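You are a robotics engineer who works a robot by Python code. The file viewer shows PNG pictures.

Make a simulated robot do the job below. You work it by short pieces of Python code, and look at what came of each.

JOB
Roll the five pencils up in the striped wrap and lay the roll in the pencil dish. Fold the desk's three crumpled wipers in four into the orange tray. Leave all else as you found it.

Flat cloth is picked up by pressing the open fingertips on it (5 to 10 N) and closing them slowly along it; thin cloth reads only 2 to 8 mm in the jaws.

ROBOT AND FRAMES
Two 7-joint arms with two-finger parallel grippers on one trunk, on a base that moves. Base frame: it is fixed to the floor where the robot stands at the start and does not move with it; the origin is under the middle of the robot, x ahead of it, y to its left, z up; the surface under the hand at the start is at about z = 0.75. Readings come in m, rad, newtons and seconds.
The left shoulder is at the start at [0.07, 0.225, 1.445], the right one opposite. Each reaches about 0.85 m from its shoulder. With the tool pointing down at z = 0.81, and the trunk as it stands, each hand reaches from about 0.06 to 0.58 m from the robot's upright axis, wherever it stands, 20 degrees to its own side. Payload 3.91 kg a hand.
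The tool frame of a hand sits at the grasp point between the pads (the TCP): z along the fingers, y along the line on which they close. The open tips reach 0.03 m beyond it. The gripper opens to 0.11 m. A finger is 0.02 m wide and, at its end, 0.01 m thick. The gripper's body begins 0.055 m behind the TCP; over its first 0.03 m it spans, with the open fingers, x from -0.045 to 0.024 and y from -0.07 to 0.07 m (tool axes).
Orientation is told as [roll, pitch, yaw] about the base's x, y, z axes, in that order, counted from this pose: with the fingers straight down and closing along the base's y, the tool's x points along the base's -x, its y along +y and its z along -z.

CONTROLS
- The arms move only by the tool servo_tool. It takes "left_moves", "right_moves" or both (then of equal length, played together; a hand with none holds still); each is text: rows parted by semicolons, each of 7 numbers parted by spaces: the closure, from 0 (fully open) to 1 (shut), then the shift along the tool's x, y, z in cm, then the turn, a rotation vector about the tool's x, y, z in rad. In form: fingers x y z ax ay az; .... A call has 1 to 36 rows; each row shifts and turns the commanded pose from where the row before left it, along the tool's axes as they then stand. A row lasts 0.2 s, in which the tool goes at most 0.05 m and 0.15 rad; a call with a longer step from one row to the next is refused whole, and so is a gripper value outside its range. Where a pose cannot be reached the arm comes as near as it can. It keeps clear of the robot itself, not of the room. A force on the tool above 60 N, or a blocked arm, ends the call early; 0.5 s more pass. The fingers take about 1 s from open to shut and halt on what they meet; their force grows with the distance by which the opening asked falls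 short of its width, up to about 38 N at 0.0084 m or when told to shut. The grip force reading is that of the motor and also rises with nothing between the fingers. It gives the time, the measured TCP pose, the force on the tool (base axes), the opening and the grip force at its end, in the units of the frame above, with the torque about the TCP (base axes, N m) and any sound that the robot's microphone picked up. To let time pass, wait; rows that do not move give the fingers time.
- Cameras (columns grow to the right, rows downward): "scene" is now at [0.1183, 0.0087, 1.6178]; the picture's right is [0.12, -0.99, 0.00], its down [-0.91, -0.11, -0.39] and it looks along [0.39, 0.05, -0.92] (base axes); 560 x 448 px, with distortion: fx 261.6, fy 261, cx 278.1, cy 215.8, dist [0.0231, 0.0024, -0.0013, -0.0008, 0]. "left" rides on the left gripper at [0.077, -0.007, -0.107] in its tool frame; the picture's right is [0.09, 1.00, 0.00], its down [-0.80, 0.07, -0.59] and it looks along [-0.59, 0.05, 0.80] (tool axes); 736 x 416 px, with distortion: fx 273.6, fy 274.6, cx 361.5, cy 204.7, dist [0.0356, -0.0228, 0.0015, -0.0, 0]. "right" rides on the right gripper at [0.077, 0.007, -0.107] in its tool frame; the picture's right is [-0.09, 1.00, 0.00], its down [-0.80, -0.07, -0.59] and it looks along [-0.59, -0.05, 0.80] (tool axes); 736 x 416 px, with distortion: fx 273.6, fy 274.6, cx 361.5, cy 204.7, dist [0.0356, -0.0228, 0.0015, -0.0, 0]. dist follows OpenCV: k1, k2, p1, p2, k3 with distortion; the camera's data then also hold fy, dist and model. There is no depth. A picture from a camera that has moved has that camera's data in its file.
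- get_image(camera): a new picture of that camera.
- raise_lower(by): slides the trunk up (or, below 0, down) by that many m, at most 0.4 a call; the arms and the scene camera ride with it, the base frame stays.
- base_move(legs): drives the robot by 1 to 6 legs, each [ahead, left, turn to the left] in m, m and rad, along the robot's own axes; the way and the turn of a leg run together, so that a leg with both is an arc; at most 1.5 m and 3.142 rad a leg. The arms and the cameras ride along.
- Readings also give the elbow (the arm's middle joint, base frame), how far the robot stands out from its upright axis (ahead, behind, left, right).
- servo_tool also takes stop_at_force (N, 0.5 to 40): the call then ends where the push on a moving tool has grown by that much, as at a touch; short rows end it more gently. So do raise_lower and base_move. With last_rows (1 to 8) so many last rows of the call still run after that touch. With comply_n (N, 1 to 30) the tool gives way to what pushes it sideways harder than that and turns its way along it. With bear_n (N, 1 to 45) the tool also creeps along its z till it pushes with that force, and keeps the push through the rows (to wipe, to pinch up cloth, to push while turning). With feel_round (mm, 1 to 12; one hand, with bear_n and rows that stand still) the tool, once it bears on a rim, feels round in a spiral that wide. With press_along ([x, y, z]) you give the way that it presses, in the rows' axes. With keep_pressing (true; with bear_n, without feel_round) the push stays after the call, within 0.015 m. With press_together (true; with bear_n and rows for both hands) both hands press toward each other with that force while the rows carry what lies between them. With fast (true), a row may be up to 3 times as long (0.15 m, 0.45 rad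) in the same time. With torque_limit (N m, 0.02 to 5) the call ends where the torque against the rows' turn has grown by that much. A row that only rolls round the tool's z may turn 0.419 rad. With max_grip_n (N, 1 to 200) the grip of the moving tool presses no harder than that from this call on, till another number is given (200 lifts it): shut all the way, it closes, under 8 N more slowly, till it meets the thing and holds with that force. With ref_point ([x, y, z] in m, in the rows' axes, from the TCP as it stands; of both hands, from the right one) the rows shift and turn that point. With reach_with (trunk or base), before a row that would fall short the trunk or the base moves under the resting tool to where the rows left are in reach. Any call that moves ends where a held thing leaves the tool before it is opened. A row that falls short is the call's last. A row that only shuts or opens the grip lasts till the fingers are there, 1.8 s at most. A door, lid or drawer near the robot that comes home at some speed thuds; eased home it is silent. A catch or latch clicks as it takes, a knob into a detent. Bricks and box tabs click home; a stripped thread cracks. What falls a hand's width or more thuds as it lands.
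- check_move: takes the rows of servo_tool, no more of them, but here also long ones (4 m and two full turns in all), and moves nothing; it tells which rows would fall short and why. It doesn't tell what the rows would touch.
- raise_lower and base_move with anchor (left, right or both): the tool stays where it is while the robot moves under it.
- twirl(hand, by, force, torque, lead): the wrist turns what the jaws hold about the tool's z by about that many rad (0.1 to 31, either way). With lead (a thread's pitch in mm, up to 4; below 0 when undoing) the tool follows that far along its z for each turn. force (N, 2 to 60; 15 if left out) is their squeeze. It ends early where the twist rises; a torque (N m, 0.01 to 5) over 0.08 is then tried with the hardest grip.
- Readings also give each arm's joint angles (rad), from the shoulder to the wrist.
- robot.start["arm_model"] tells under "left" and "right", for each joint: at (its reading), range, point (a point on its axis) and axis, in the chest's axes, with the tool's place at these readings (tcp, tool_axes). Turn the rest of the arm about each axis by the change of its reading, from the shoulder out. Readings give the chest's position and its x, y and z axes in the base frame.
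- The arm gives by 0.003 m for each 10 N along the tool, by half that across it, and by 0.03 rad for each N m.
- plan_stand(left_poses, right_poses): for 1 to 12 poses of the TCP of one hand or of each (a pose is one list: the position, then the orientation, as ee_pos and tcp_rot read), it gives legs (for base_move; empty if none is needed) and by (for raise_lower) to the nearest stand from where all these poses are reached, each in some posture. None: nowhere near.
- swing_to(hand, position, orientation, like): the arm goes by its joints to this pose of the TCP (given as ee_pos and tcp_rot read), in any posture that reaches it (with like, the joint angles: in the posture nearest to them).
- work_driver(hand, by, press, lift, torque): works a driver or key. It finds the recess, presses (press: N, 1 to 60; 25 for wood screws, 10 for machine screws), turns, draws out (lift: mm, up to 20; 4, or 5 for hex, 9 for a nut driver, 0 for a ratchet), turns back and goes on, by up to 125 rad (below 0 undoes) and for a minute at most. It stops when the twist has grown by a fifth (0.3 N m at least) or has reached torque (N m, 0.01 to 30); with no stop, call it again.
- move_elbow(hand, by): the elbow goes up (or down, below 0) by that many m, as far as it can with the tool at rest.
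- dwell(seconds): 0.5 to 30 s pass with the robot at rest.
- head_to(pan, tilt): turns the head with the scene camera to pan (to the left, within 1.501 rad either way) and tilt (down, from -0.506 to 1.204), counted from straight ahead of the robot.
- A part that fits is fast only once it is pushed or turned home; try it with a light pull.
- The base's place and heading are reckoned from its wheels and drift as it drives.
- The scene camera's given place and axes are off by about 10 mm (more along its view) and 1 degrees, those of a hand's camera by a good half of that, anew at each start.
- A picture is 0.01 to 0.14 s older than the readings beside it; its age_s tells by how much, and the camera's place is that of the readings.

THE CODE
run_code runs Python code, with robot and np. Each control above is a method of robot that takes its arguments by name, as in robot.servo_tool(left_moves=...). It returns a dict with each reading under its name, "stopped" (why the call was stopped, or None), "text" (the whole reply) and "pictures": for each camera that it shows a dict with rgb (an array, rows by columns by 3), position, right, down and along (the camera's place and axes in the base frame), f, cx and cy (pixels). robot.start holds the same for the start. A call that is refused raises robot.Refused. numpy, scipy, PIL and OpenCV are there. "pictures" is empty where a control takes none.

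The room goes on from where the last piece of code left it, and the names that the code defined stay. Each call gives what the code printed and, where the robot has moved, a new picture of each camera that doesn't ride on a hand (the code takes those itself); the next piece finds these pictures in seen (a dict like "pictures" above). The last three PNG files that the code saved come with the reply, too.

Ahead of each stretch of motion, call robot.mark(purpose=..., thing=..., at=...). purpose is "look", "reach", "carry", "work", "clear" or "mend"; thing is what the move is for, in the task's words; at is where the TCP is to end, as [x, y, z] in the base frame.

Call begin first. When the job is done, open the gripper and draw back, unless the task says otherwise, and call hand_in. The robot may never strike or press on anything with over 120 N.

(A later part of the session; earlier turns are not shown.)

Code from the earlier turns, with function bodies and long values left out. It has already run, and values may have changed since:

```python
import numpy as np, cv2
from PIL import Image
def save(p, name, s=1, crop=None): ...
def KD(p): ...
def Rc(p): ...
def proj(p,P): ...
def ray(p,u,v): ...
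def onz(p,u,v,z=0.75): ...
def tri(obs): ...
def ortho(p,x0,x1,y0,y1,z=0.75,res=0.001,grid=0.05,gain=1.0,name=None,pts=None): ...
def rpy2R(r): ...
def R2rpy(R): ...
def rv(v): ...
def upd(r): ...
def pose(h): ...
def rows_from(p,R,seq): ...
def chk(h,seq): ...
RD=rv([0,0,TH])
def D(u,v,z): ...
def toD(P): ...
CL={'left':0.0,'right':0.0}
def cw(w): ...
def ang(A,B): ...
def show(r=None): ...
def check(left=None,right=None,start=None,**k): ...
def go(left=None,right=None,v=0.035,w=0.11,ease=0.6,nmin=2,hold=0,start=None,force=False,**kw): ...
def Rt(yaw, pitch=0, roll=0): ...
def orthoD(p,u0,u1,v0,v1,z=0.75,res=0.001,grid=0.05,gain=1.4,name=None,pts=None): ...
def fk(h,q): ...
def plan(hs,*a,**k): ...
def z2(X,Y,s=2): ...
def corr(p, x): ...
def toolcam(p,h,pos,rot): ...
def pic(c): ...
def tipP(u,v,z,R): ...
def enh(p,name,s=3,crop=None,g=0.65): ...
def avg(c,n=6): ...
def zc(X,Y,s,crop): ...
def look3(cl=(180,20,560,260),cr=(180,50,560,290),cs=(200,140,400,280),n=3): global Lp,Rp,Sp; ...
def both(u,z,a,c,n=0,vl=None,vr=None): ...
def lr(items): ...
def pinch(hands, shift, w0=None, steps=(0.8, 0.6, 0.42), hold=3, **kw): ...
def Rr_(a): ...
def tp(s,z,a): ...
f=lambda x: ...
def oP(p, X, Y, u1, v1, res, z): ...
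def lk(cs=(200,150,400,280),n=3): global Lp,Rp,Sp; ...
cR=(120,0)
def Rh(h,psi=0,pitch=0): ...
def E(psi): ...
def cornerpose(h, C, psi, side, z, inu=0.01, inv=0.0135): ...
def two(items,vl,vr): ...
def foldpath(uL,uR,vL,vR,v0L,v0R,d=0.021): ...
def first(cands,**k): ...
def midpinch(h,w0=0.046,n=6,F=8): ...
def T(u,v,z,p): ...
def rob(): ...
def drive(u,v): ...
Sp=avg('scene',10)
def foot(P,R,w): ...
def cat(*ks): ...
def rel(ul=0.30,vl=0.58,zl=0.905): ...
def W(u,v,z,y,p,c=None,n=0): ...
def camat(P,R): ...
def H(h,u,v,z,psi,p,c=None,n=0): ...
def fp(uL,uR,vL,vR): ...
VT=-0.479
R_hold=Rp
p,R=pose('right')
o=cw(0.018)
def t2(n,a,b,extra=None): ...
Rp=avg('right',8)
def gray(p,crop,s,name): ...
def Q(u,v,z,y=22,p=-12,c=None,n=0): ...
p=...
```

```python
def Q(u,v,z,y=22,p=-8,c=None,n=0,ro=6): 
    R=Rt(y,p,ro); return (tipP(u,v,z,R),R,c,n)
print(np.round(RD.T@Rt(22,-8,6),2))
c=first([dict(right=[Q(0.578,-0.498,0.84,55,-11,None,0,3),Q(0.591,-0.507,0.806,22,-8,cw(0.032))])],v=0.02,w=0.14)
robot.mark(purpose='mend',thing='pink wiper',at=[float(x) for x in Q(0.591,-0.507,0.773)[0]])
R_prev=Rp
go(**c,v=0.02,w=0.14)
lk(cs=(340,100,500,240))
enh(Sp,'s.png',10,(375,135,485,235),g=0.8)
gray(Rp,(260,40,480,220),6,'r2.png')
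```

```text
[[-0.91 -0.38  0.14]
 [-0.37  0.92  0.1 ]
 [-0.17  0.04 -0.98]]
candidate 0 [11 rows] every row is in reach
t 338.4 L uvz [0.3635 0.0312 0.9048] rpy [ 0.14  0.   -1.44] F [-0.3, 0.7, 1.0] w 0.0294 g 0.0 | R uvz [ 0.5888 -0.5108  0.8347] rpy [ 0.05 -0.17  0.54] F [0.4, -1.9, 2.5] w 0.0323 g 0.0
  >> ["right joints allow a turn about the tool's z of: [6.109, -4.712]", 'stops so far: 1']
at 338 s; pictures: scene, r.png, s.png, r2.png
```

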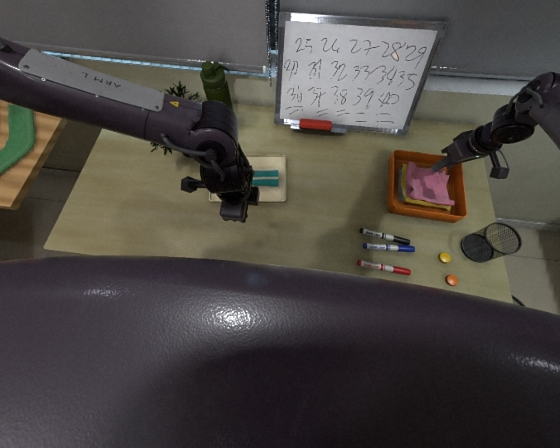

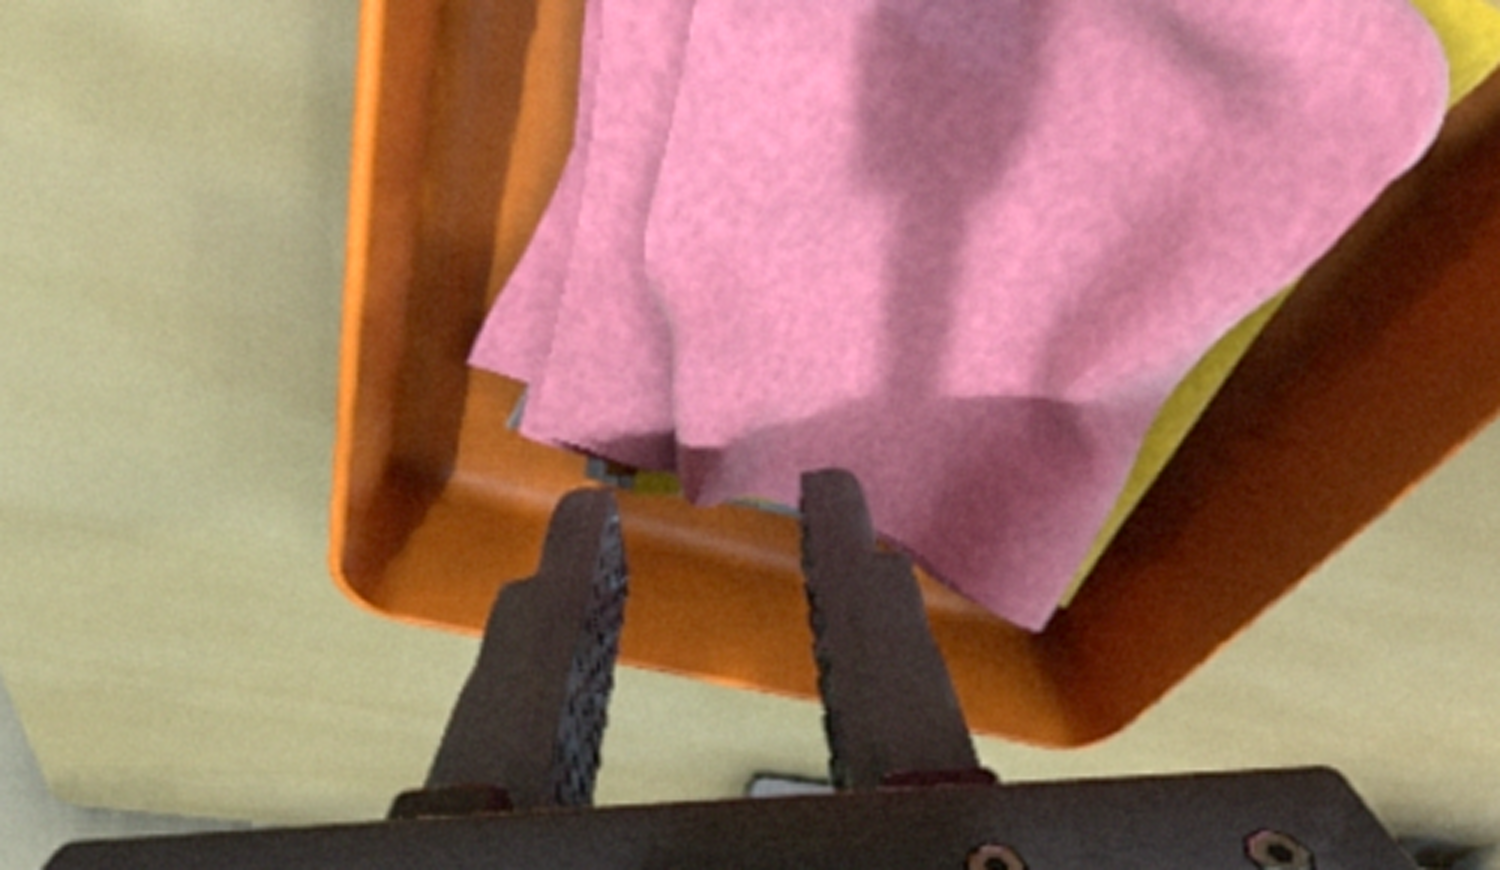

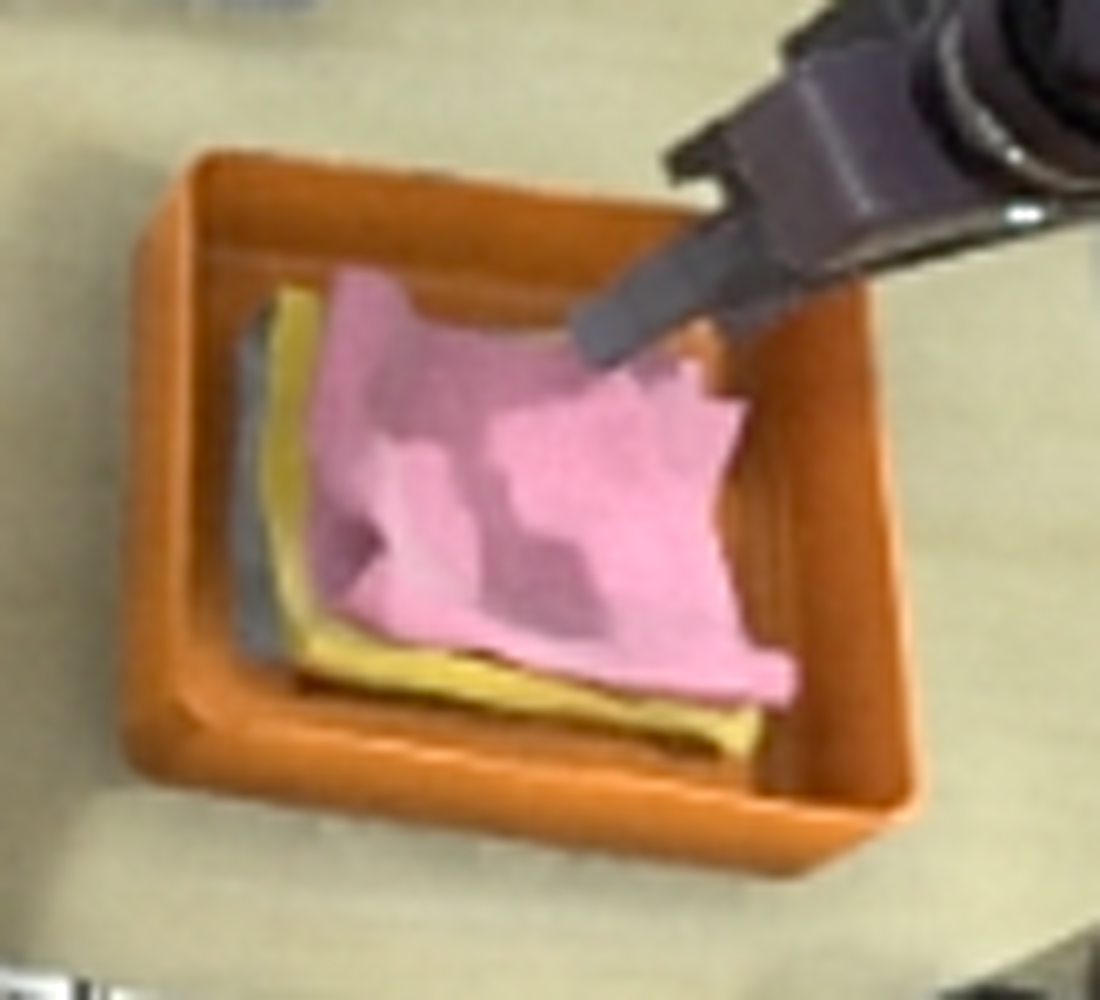

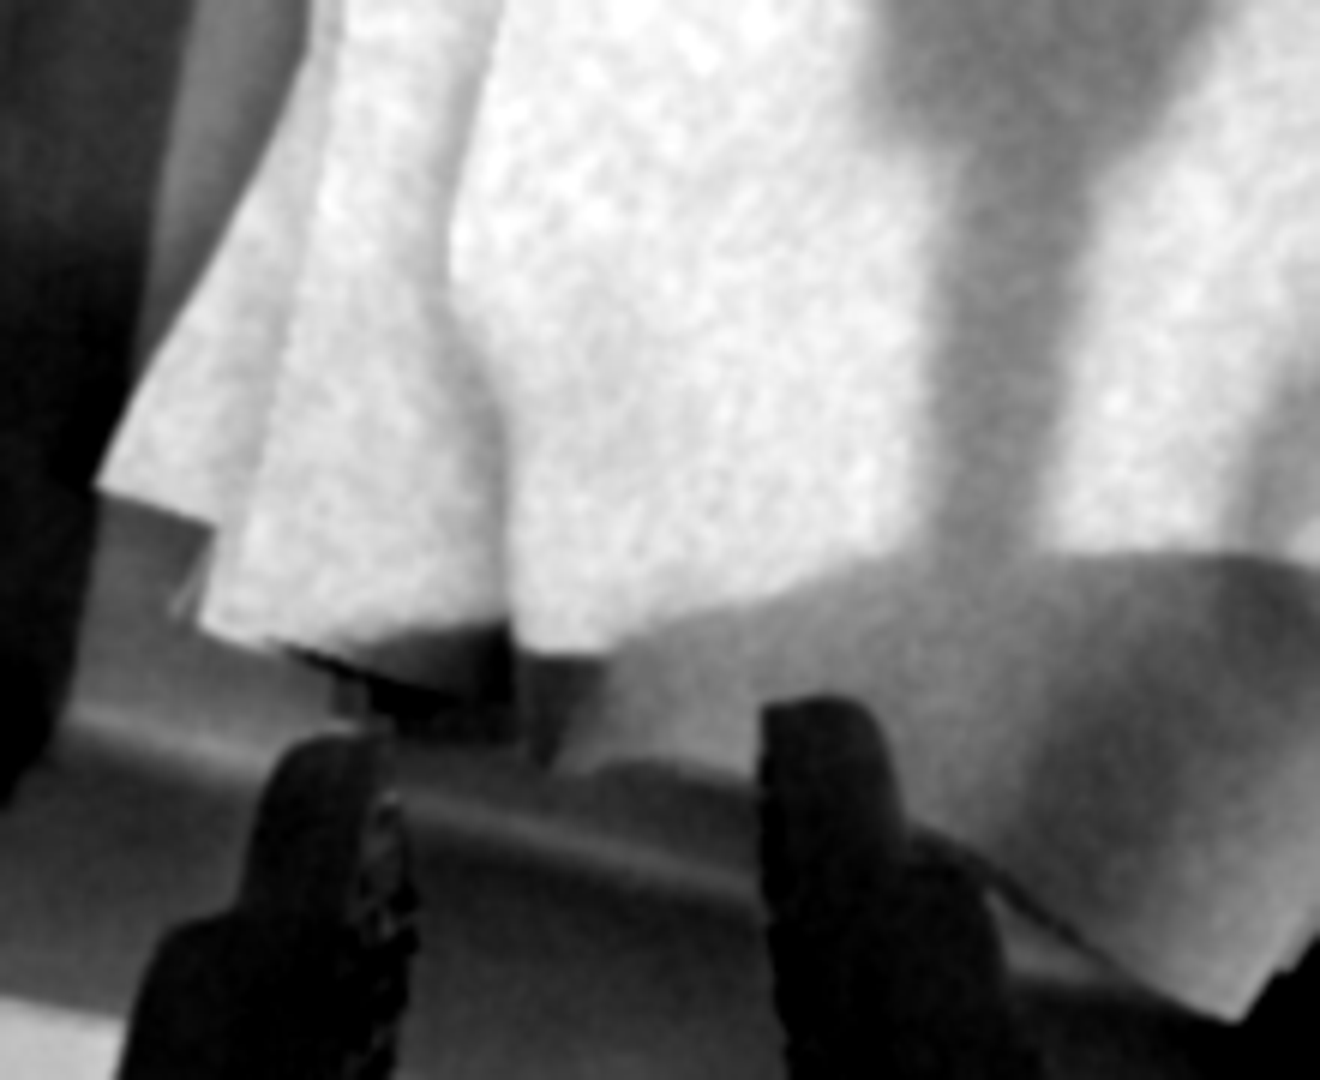

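```python
def t3(n,*ob):
    X,e=tri([(p,*zc(*a,3,cR)) for p,a in ob]); print(n,toD(X),e); return toD(X)
t3('roll end',(R_hold,(286,358)),(Rp,(698,506)))
t3('roll end',(R_prev,(605,290)),(Rp,(698,506)))
t3('L3',(R_prev,(578,98)),(Rp,(518,433)))
t3('L2',(R_prev,(592,113)),(Rp,(532,425)))
t3('kink',(R_prev,(772,175)),(Rp,(645,255)))
t3('notch',(R_prev,(735,215)),(Rp,(672,325)))
t3('FL',(R_hold,(360,672)),(Rp,(1040,632)))
t3('valley',(R_hold,(360,440)),(Rp,(745,500)))
for z in(0.772,0.776):
    P,R,_,_=Q(0.591,-0.507,z); print([np.round(x,3).tolist() for x in foot(P,R,0.032)])
orthoD(Rp,0.53,0.65,-0.57,-0.45,z=0.775,res=0.00013,grid=0.02,gain=1.3,name='o.png',pts=foot(P,R,0.032));
```

```text
roll end [ 0.6033 -0.5059  0.7869] [array([-1.4, -2. ]), array([ 2.1, -0.2])]
roll end [ 0.6023 -0.5074  0.789 ] [array([-0. , -0.5]), array([0.5, 0.2])]
L3 [ 0.6095 -0.5456  0.7674] [array([ 0.1, -0.5]), array([0.4, 0.3])]
L2 [ 0.6061 -0.5427  0.7685] [array([ 0.1, -0.9]), array([0.8, 0.5])]
kink [ 0.5619 -0.5283  0.7734] [array([ 0.2, -0.9]), array([0.9, 0.7])]
notch [ 0.5701 -0.5212  0.7799] [array([ 0.1, -0.7]), array([0.7, 0.5])]
FL [ 0.6115 -0.4227  0.7969] [array([0.2, 1. ]), array([-1.2, -0.4])]
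valley [ 0.5952 -0.4926  0.7874] [array([-8.5, -8.3]), array([10.6, -3.3])]
[[0.606, -0.518], [0.588, -0.526], [0.61, -0.527], [0.592, -0.535], [0.594, -0.488], [0.576, -0.496], [0.59, -0.479], [0.572, -0.487]]
[[0.606, -0.518], [0.588, -0.526], [0.61, -0.527], [0.592, -0.535], [0.594, -0.488], [0.576, -0.496], [0.59, -0.479], [0.572, -0.487]]
at 338 s; pictures: o.png
```

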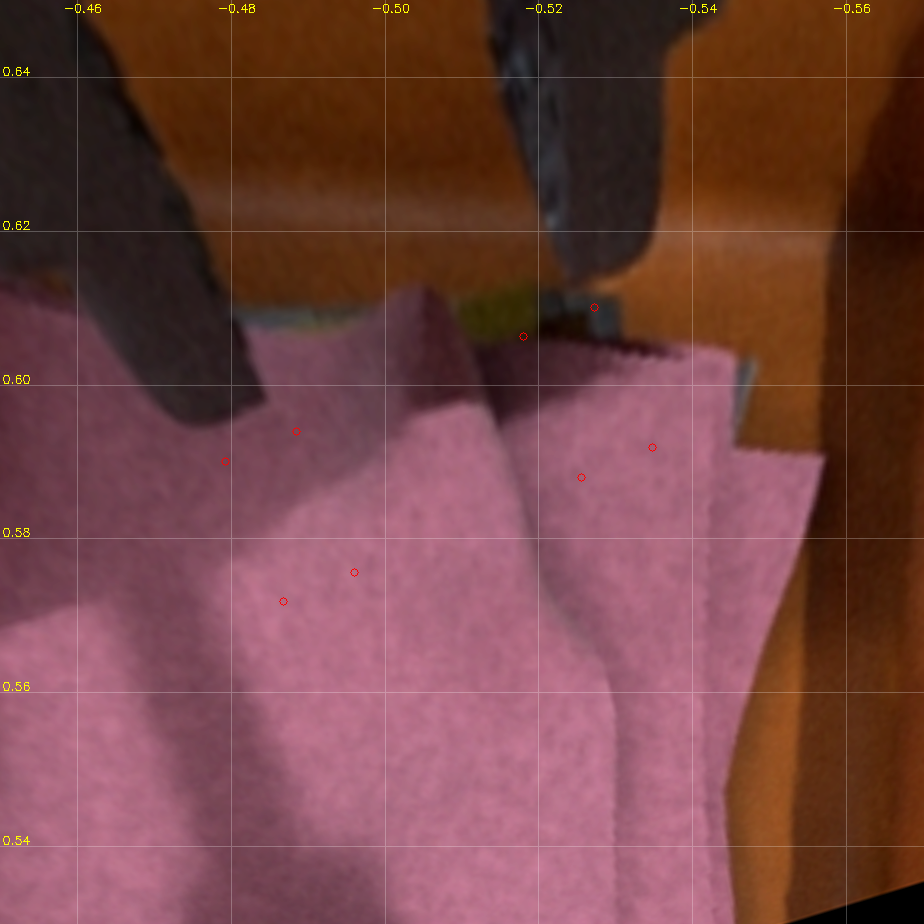

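```python
go(right=[Q(0.592,-0.5075,0.774)],v=0.009,ease=0.9,hold=1)
R0_=avg('right',3)
p,R=pose('right'); sh=D(0.0015,-0.004,0.001)
pinch(['right'],dict(right=sh),steps=(0.7,0.45),hold=2)
lk(cs=(340,100,500,240))
enh(Sp,'s.png',10,(375,135,485,235),g=0.8)
enh(R0_,'r0.png',5,(240,40,500,220),g=1.0); enh(Rp,'r.png',5,(240,40,500,220),g=1.0)
```

```text
t 339.8 L uvz [0.3636 0.0313 0.9047] rpy [ 0.14  0.   -1.44] F [-0.7, -0.3, 0.5] w 0.0294 g 0.1 | R uvz [ 0.589  -0.5111  0.8033] rpy [ 0.05 -0.17  0.54] F [0.9, -0.7, 0.5] w 0.0323 g 0.1
  >> ["right joints allow a turn about the tool's z of: [1.92, -4.887]", 'stops so far: 1']
t 341.9 L uvz [0.3635 0.0314 0.9048] rpy [ 0.14  0.   -1.44] F [0.0, -0.2, 0.4] w 0.0294 g 0.1 | R uvz [ 0.5902 -0.5147  0.8044] rpy [ 0.04 -0.17  0.54] F [-0.7, -0.4, 1.9] w 0.0026 g 38.0
  >> ["right joints allow a turn about the tool's z of: [1.745, -4.887]", 'stops so far: 1']
at 342 s; pictures: scene, s.png, r0.png, r.png
```

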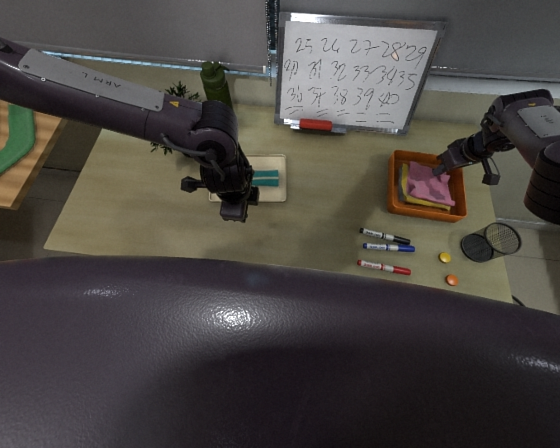

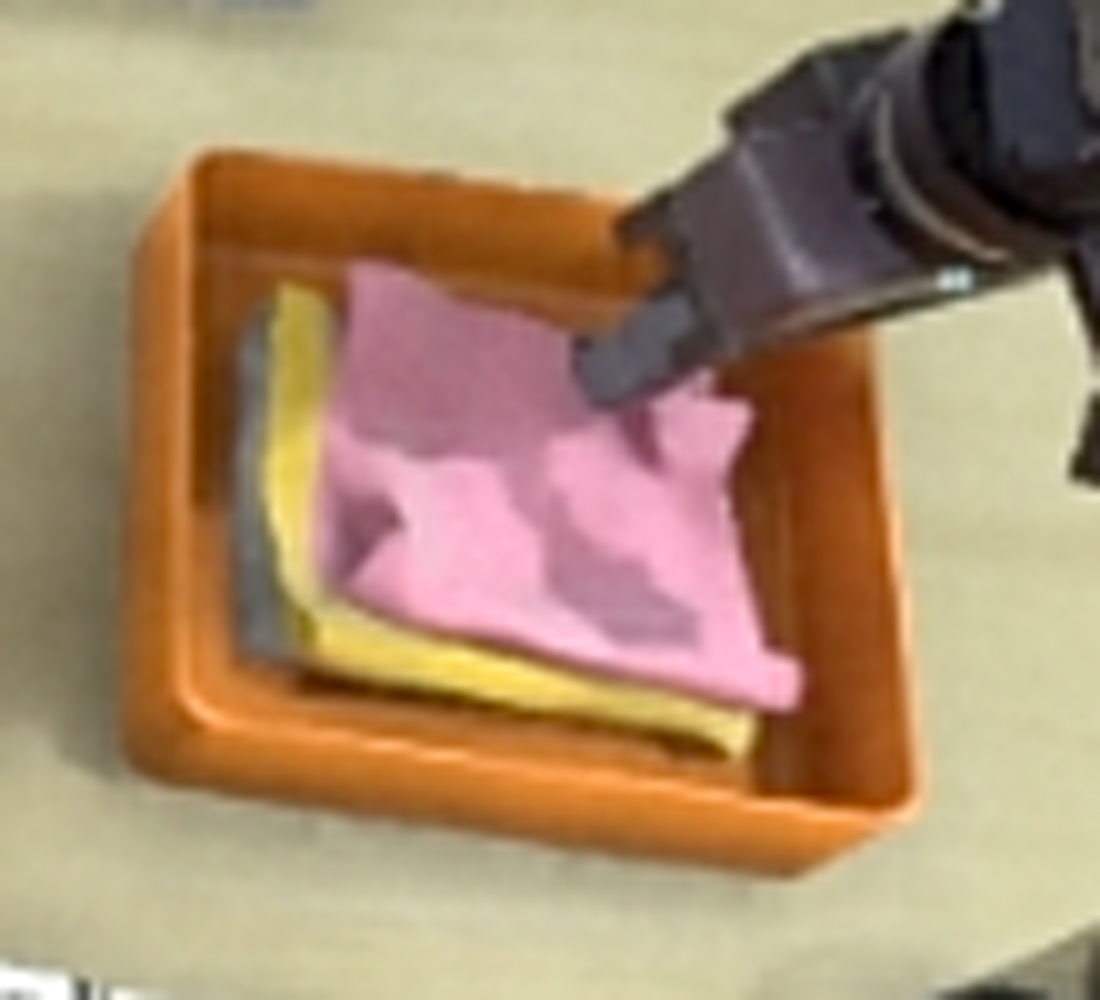

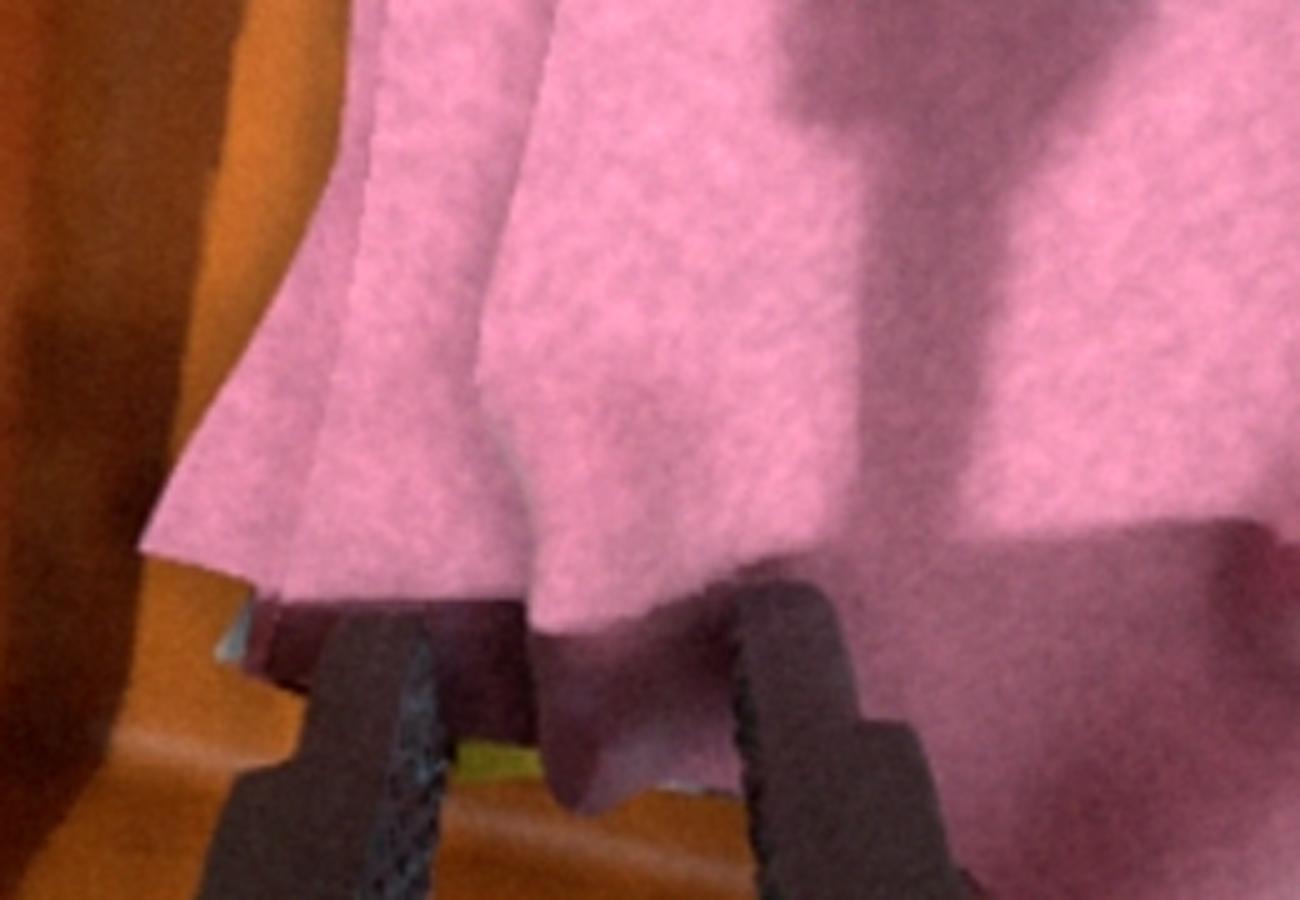

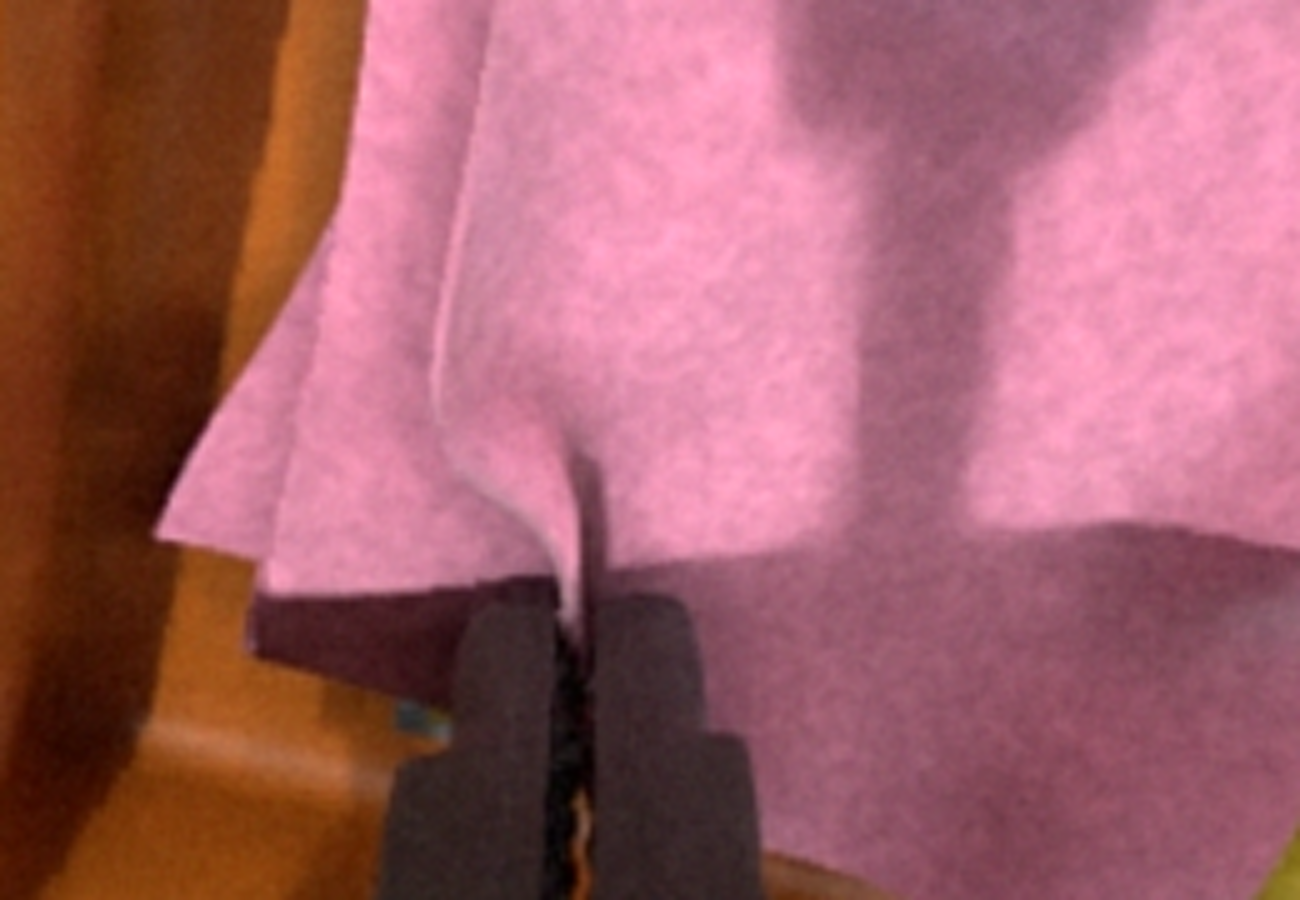

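```python
go(right=[Q(0.593,-0.511,0.801,22,-8,1.0)],v=0.009,ease=0.8)
lk(cs=(340,100,500,240))
enh(Sp,'s.png',10,(375,135,485,235),g=0.8)
enh(Rp,'r.png',5,(240,40,500,220),g=0.9)
```

```text
t 343.5 L uvz [0.3633 0.0311 0.9048] rpy [ 0.14  0.   -1.44] F [-0.1, -0.2, 0.1] w 0.0294 g 0.0 | R uvz [ 0.5849 -0.514   0.8307] rpy [ 0.04 -0.17  0.53] F [0.5, -1.2, 0.5] w 0.0026 g 37.6
  >> ["right joints allow a turn about the tool's z of: [6.109, -4.712]", 'stops so far: 1']
at 344 s; pictures: scene, l.png, s.png, r.png
```

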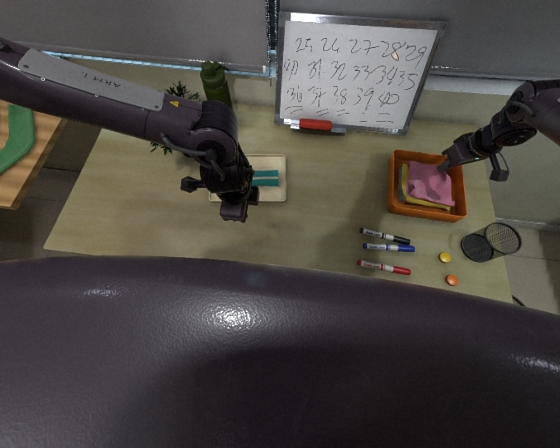

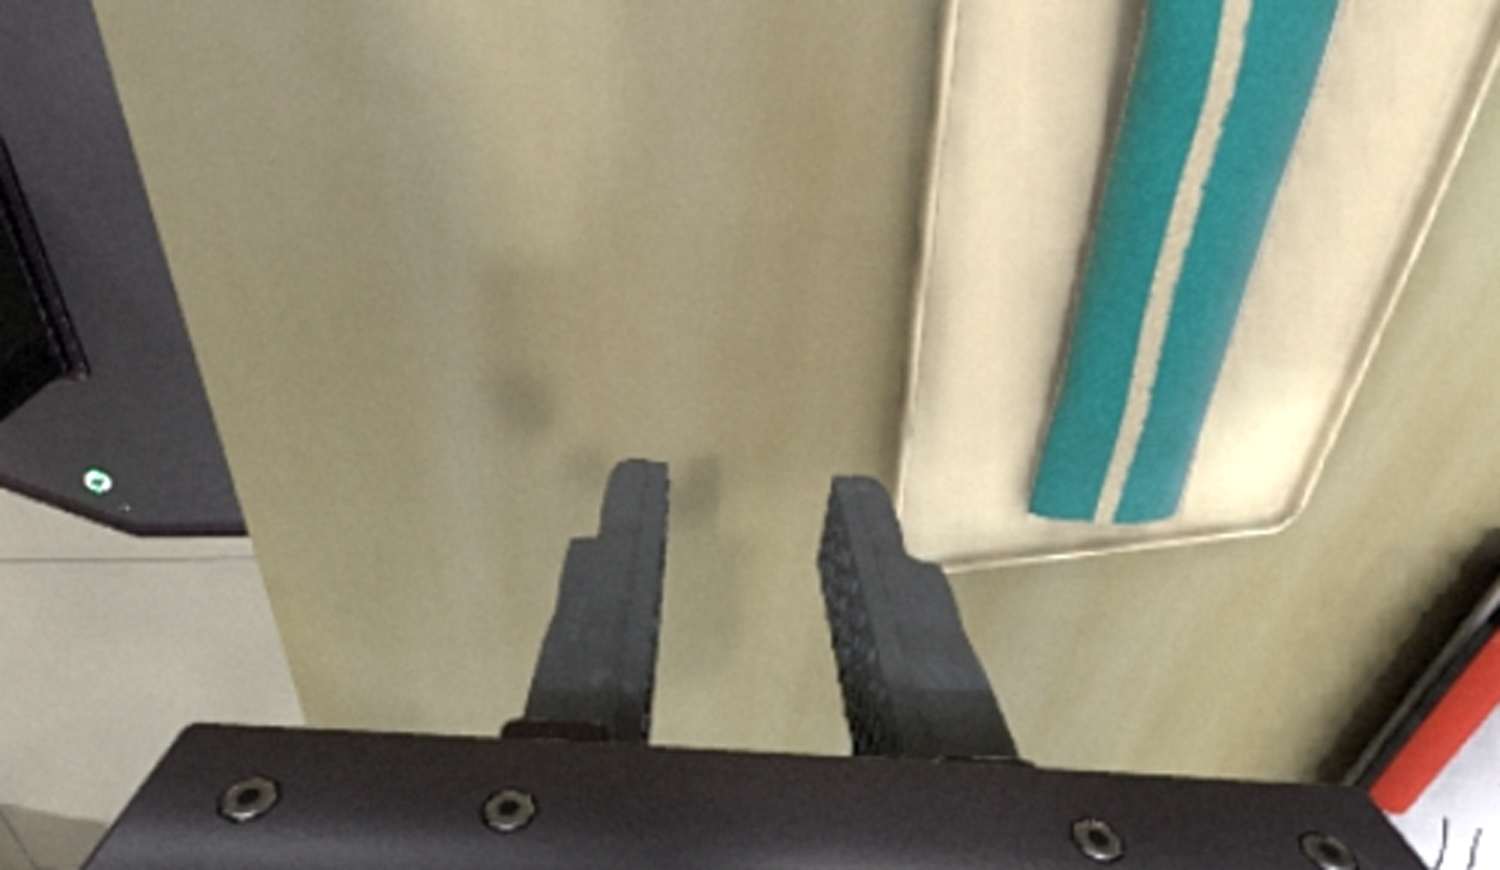

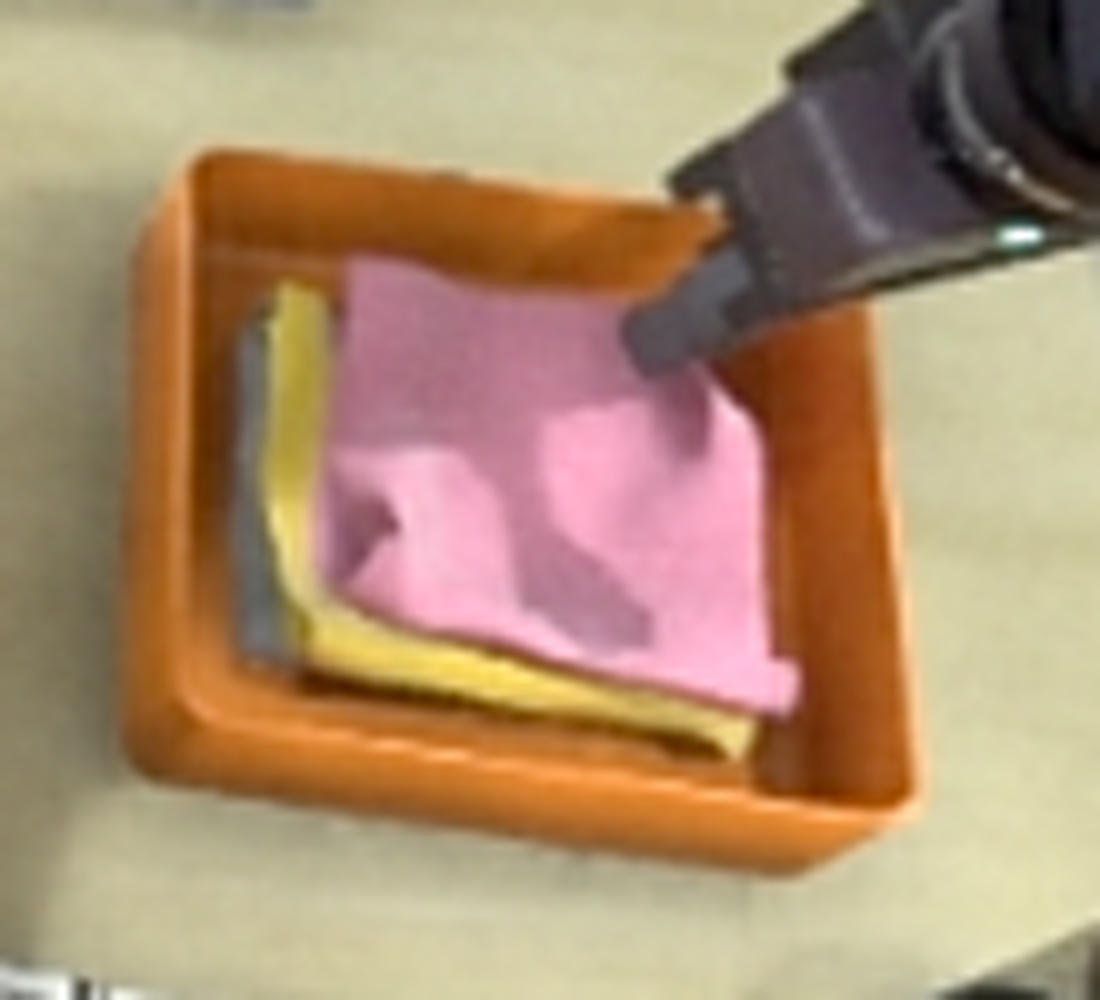

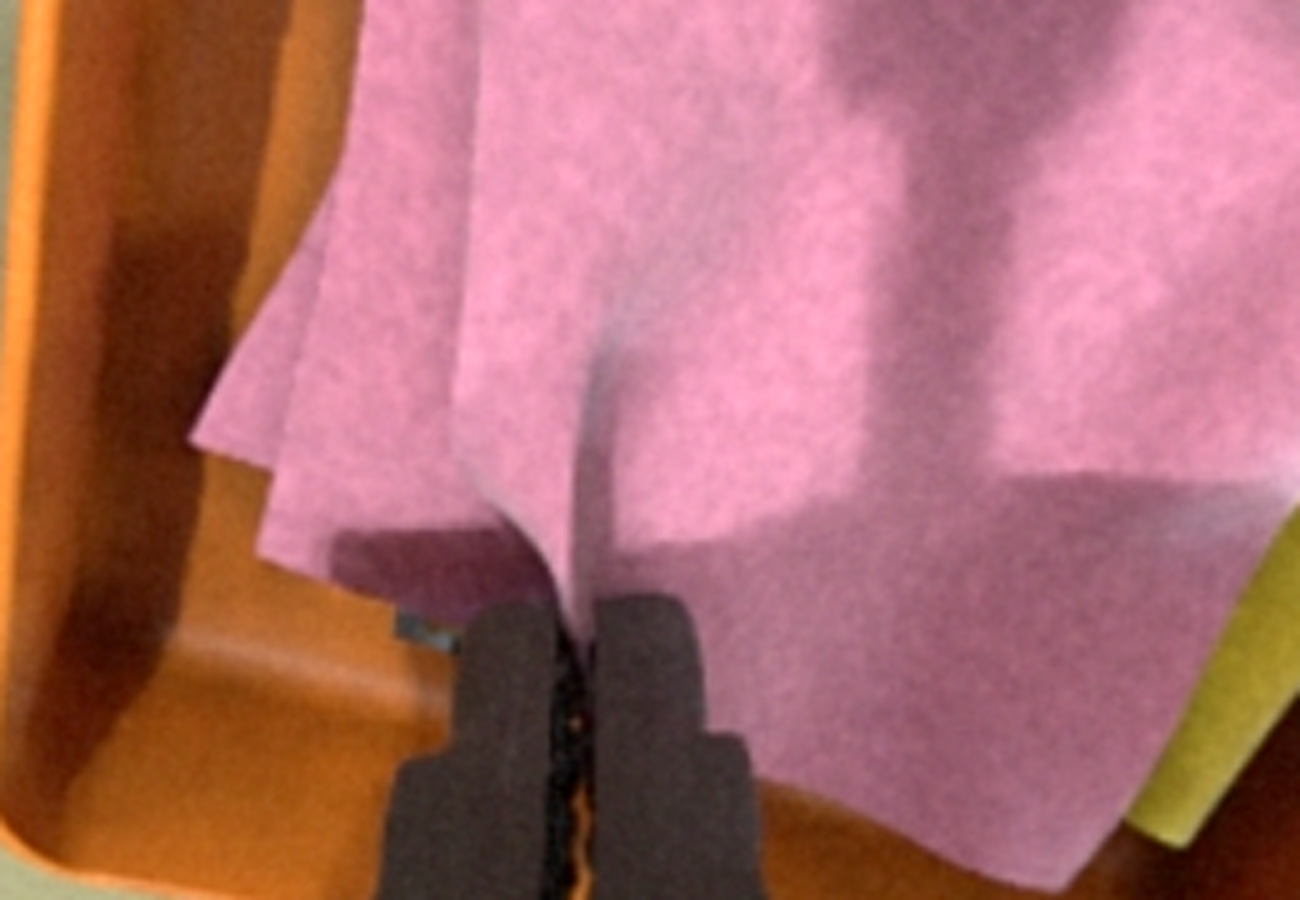

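```python
c=first([dict(right=[Q(0.594,-0.517,0.789,22,-8,1.0,0,r_),Q(0.590,-0.504,0.777,22,-8,None,3,r_*0.7),Q(0.587,-0.496,0.769,22,-8,None,3,0)]) for r_ in(-18,-12,-6)],v=0.008,w=0.12)
go(**c,v=0.008,w=0.12)
lk(cs=(340,100,500,240))
enh(Sp,'s.png',10,(375,135,485,235),g=0.8)
enh(Rp,'r.png',5,(220,40,480,220),g=0.8)
```

```text
candidate 0 [10 rows] every row is in reach
t 346.1 L uvz [0.3634 0.0314 0.9047] rpy [ 0.14  0.   -1.44] F [0.3, -0.6, 0.0] w 0.0294 g 0.1 | R uvz [ 0.5832 -0.4966  0.8012] rpy [-0.06 -0.13  0.54] F [0.5, -2.4, 5.8] w 0.0026 g 38.2
  >> ["right joints allow a turn about the tool's z of: [6.109, -4.887]", 'stops so far: 1']
at 346 s; pictures: scene, l.png, s.png, r.png
```

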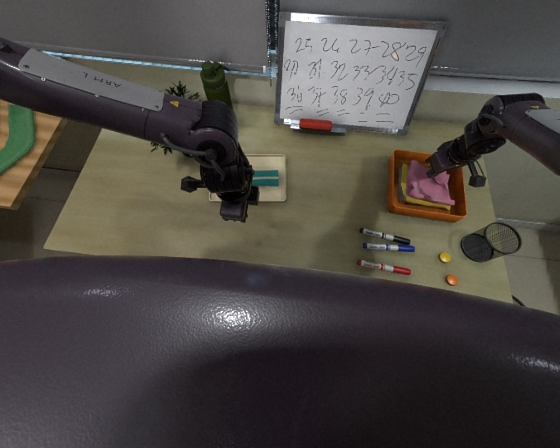

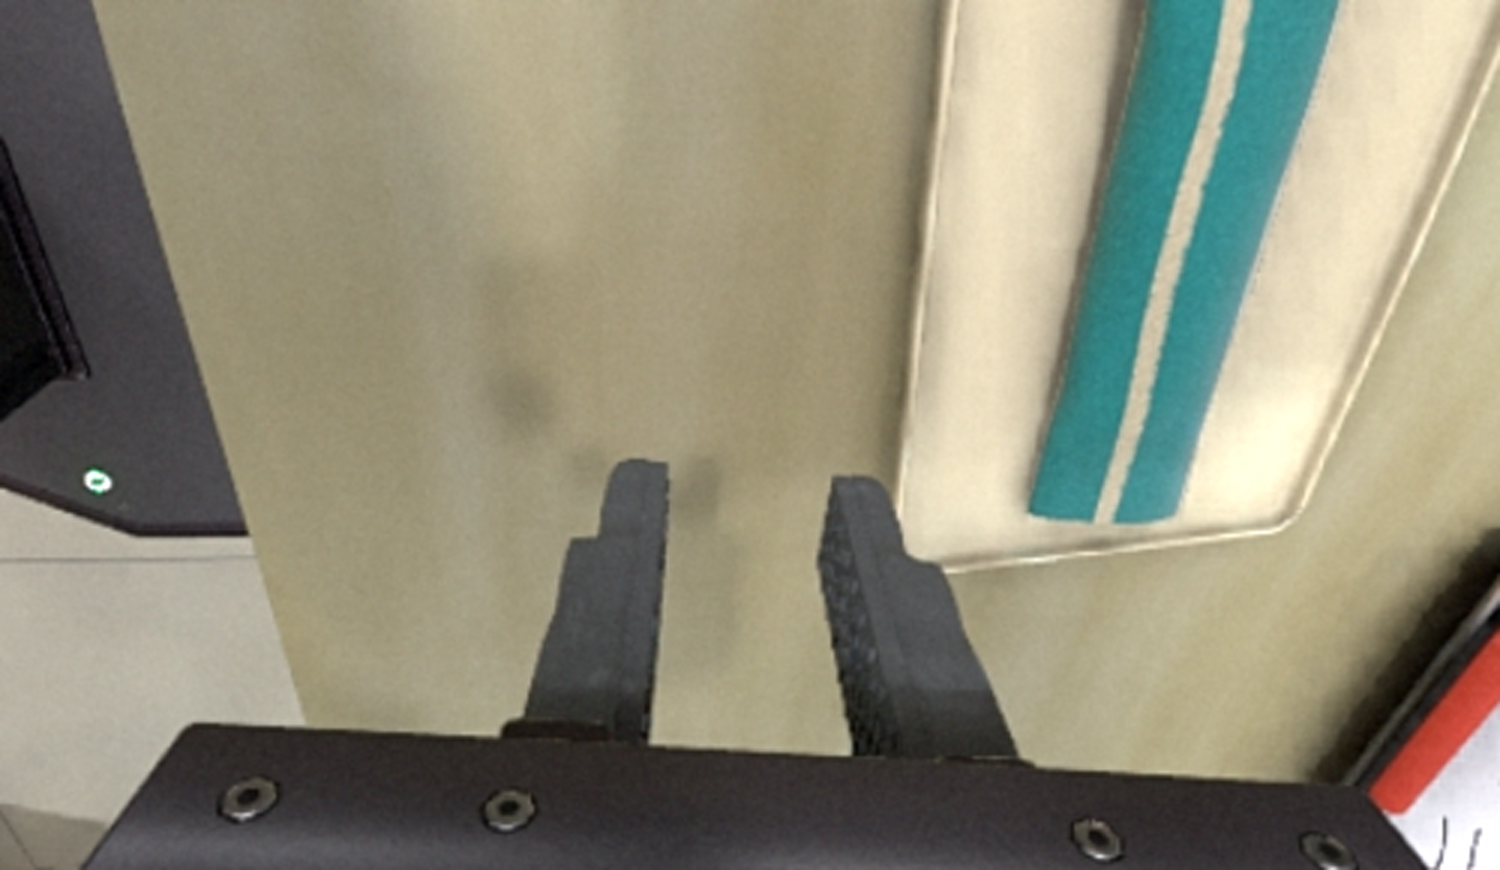

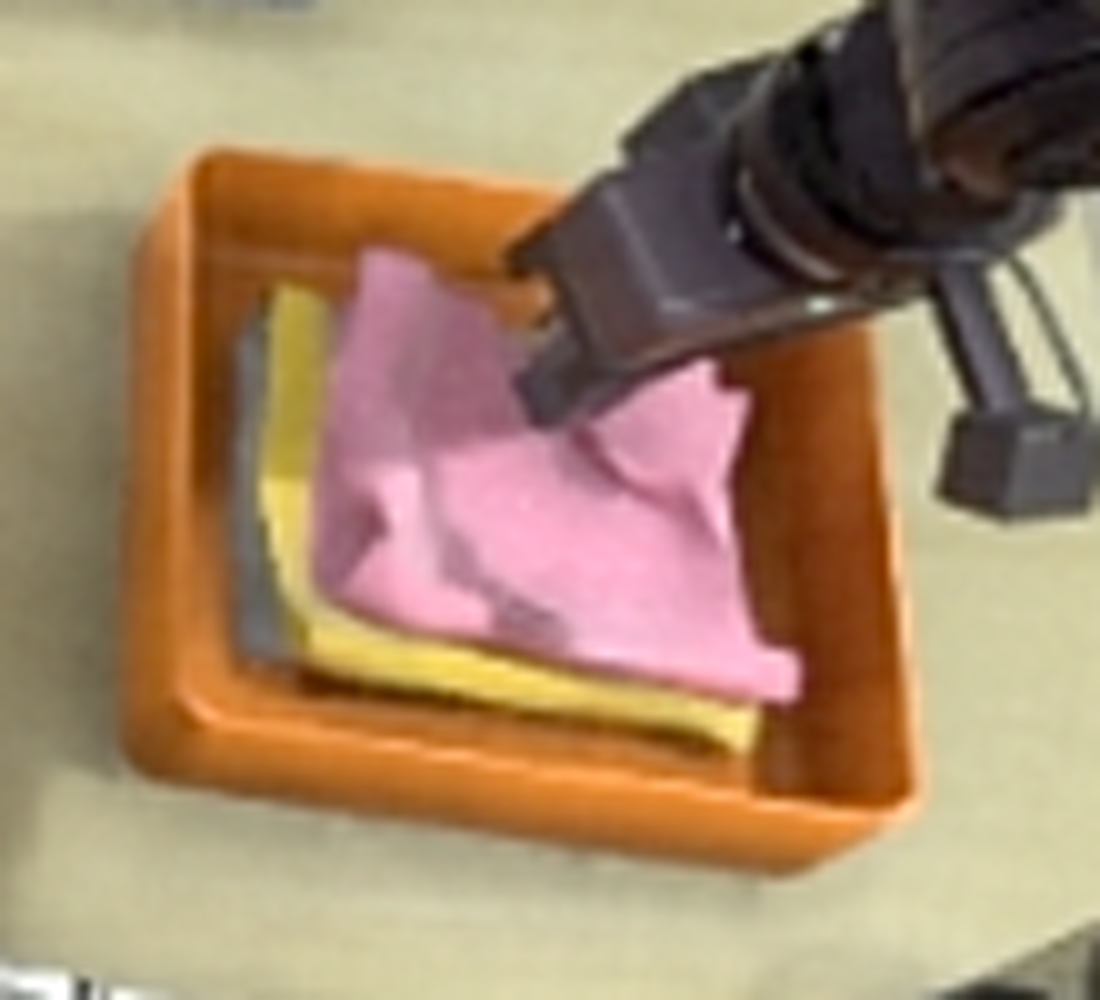

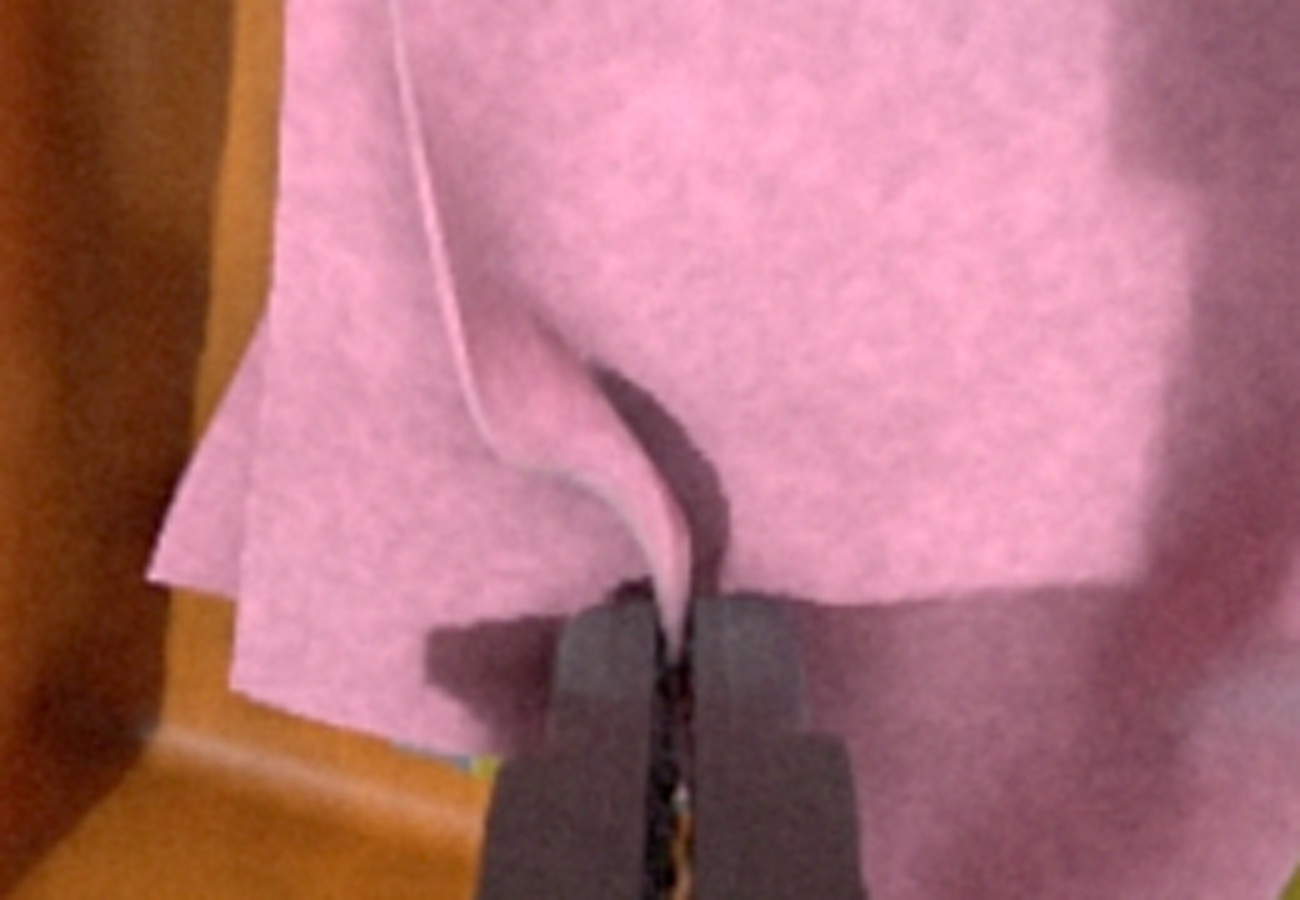

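```python
p,R=pose('right'); y=R[:,1].copy(); y[2]=0
seq=[(p+[0,0,0.0025]-y*0.002,R,cw(0.014)),(p+[0,0,0.0025]-y*0.006,R,cw(0.022)),(p+[0,0,0.002]-y*0.011,R,cw(0.032)),(p+[0,0,0.002]-y*0.016,R,cw(0.032)),(p+[0,0,0.002]-y*0.018,R,cw(0.032))]
r=upd(robot.servo_tool(right_moves=rows_from(p,R,seq))); CL['right']=cw(0.032); show(r)
lk(cs=(340,100,500,240))
enh(Sp,'s.png',10,(375,135,485,235),g=0.8)
enh(Rp,'r.png',5,(220,40,480,220),g=0.8)
```

```text
t 347.7 L uvz [0.3636 0.0313 0.9048] rpy [ 0.14  0.   -1.44] F [0.2, -0.4, 0.3] w 0.0294 g 0.1 | R uvz [ 0.59   -0.5118  0.801 ] rpy [-0.05 -0.14  0.54] F [0.5, -1.6, 1.8] w 0.0323 g 0.0
  >> ["right joints allow a turn about the tool's z of: [2.443, -4.887]", 'stops so far: 1']
at 348 s; pictures: scene, l.png, s.png, r.png
```

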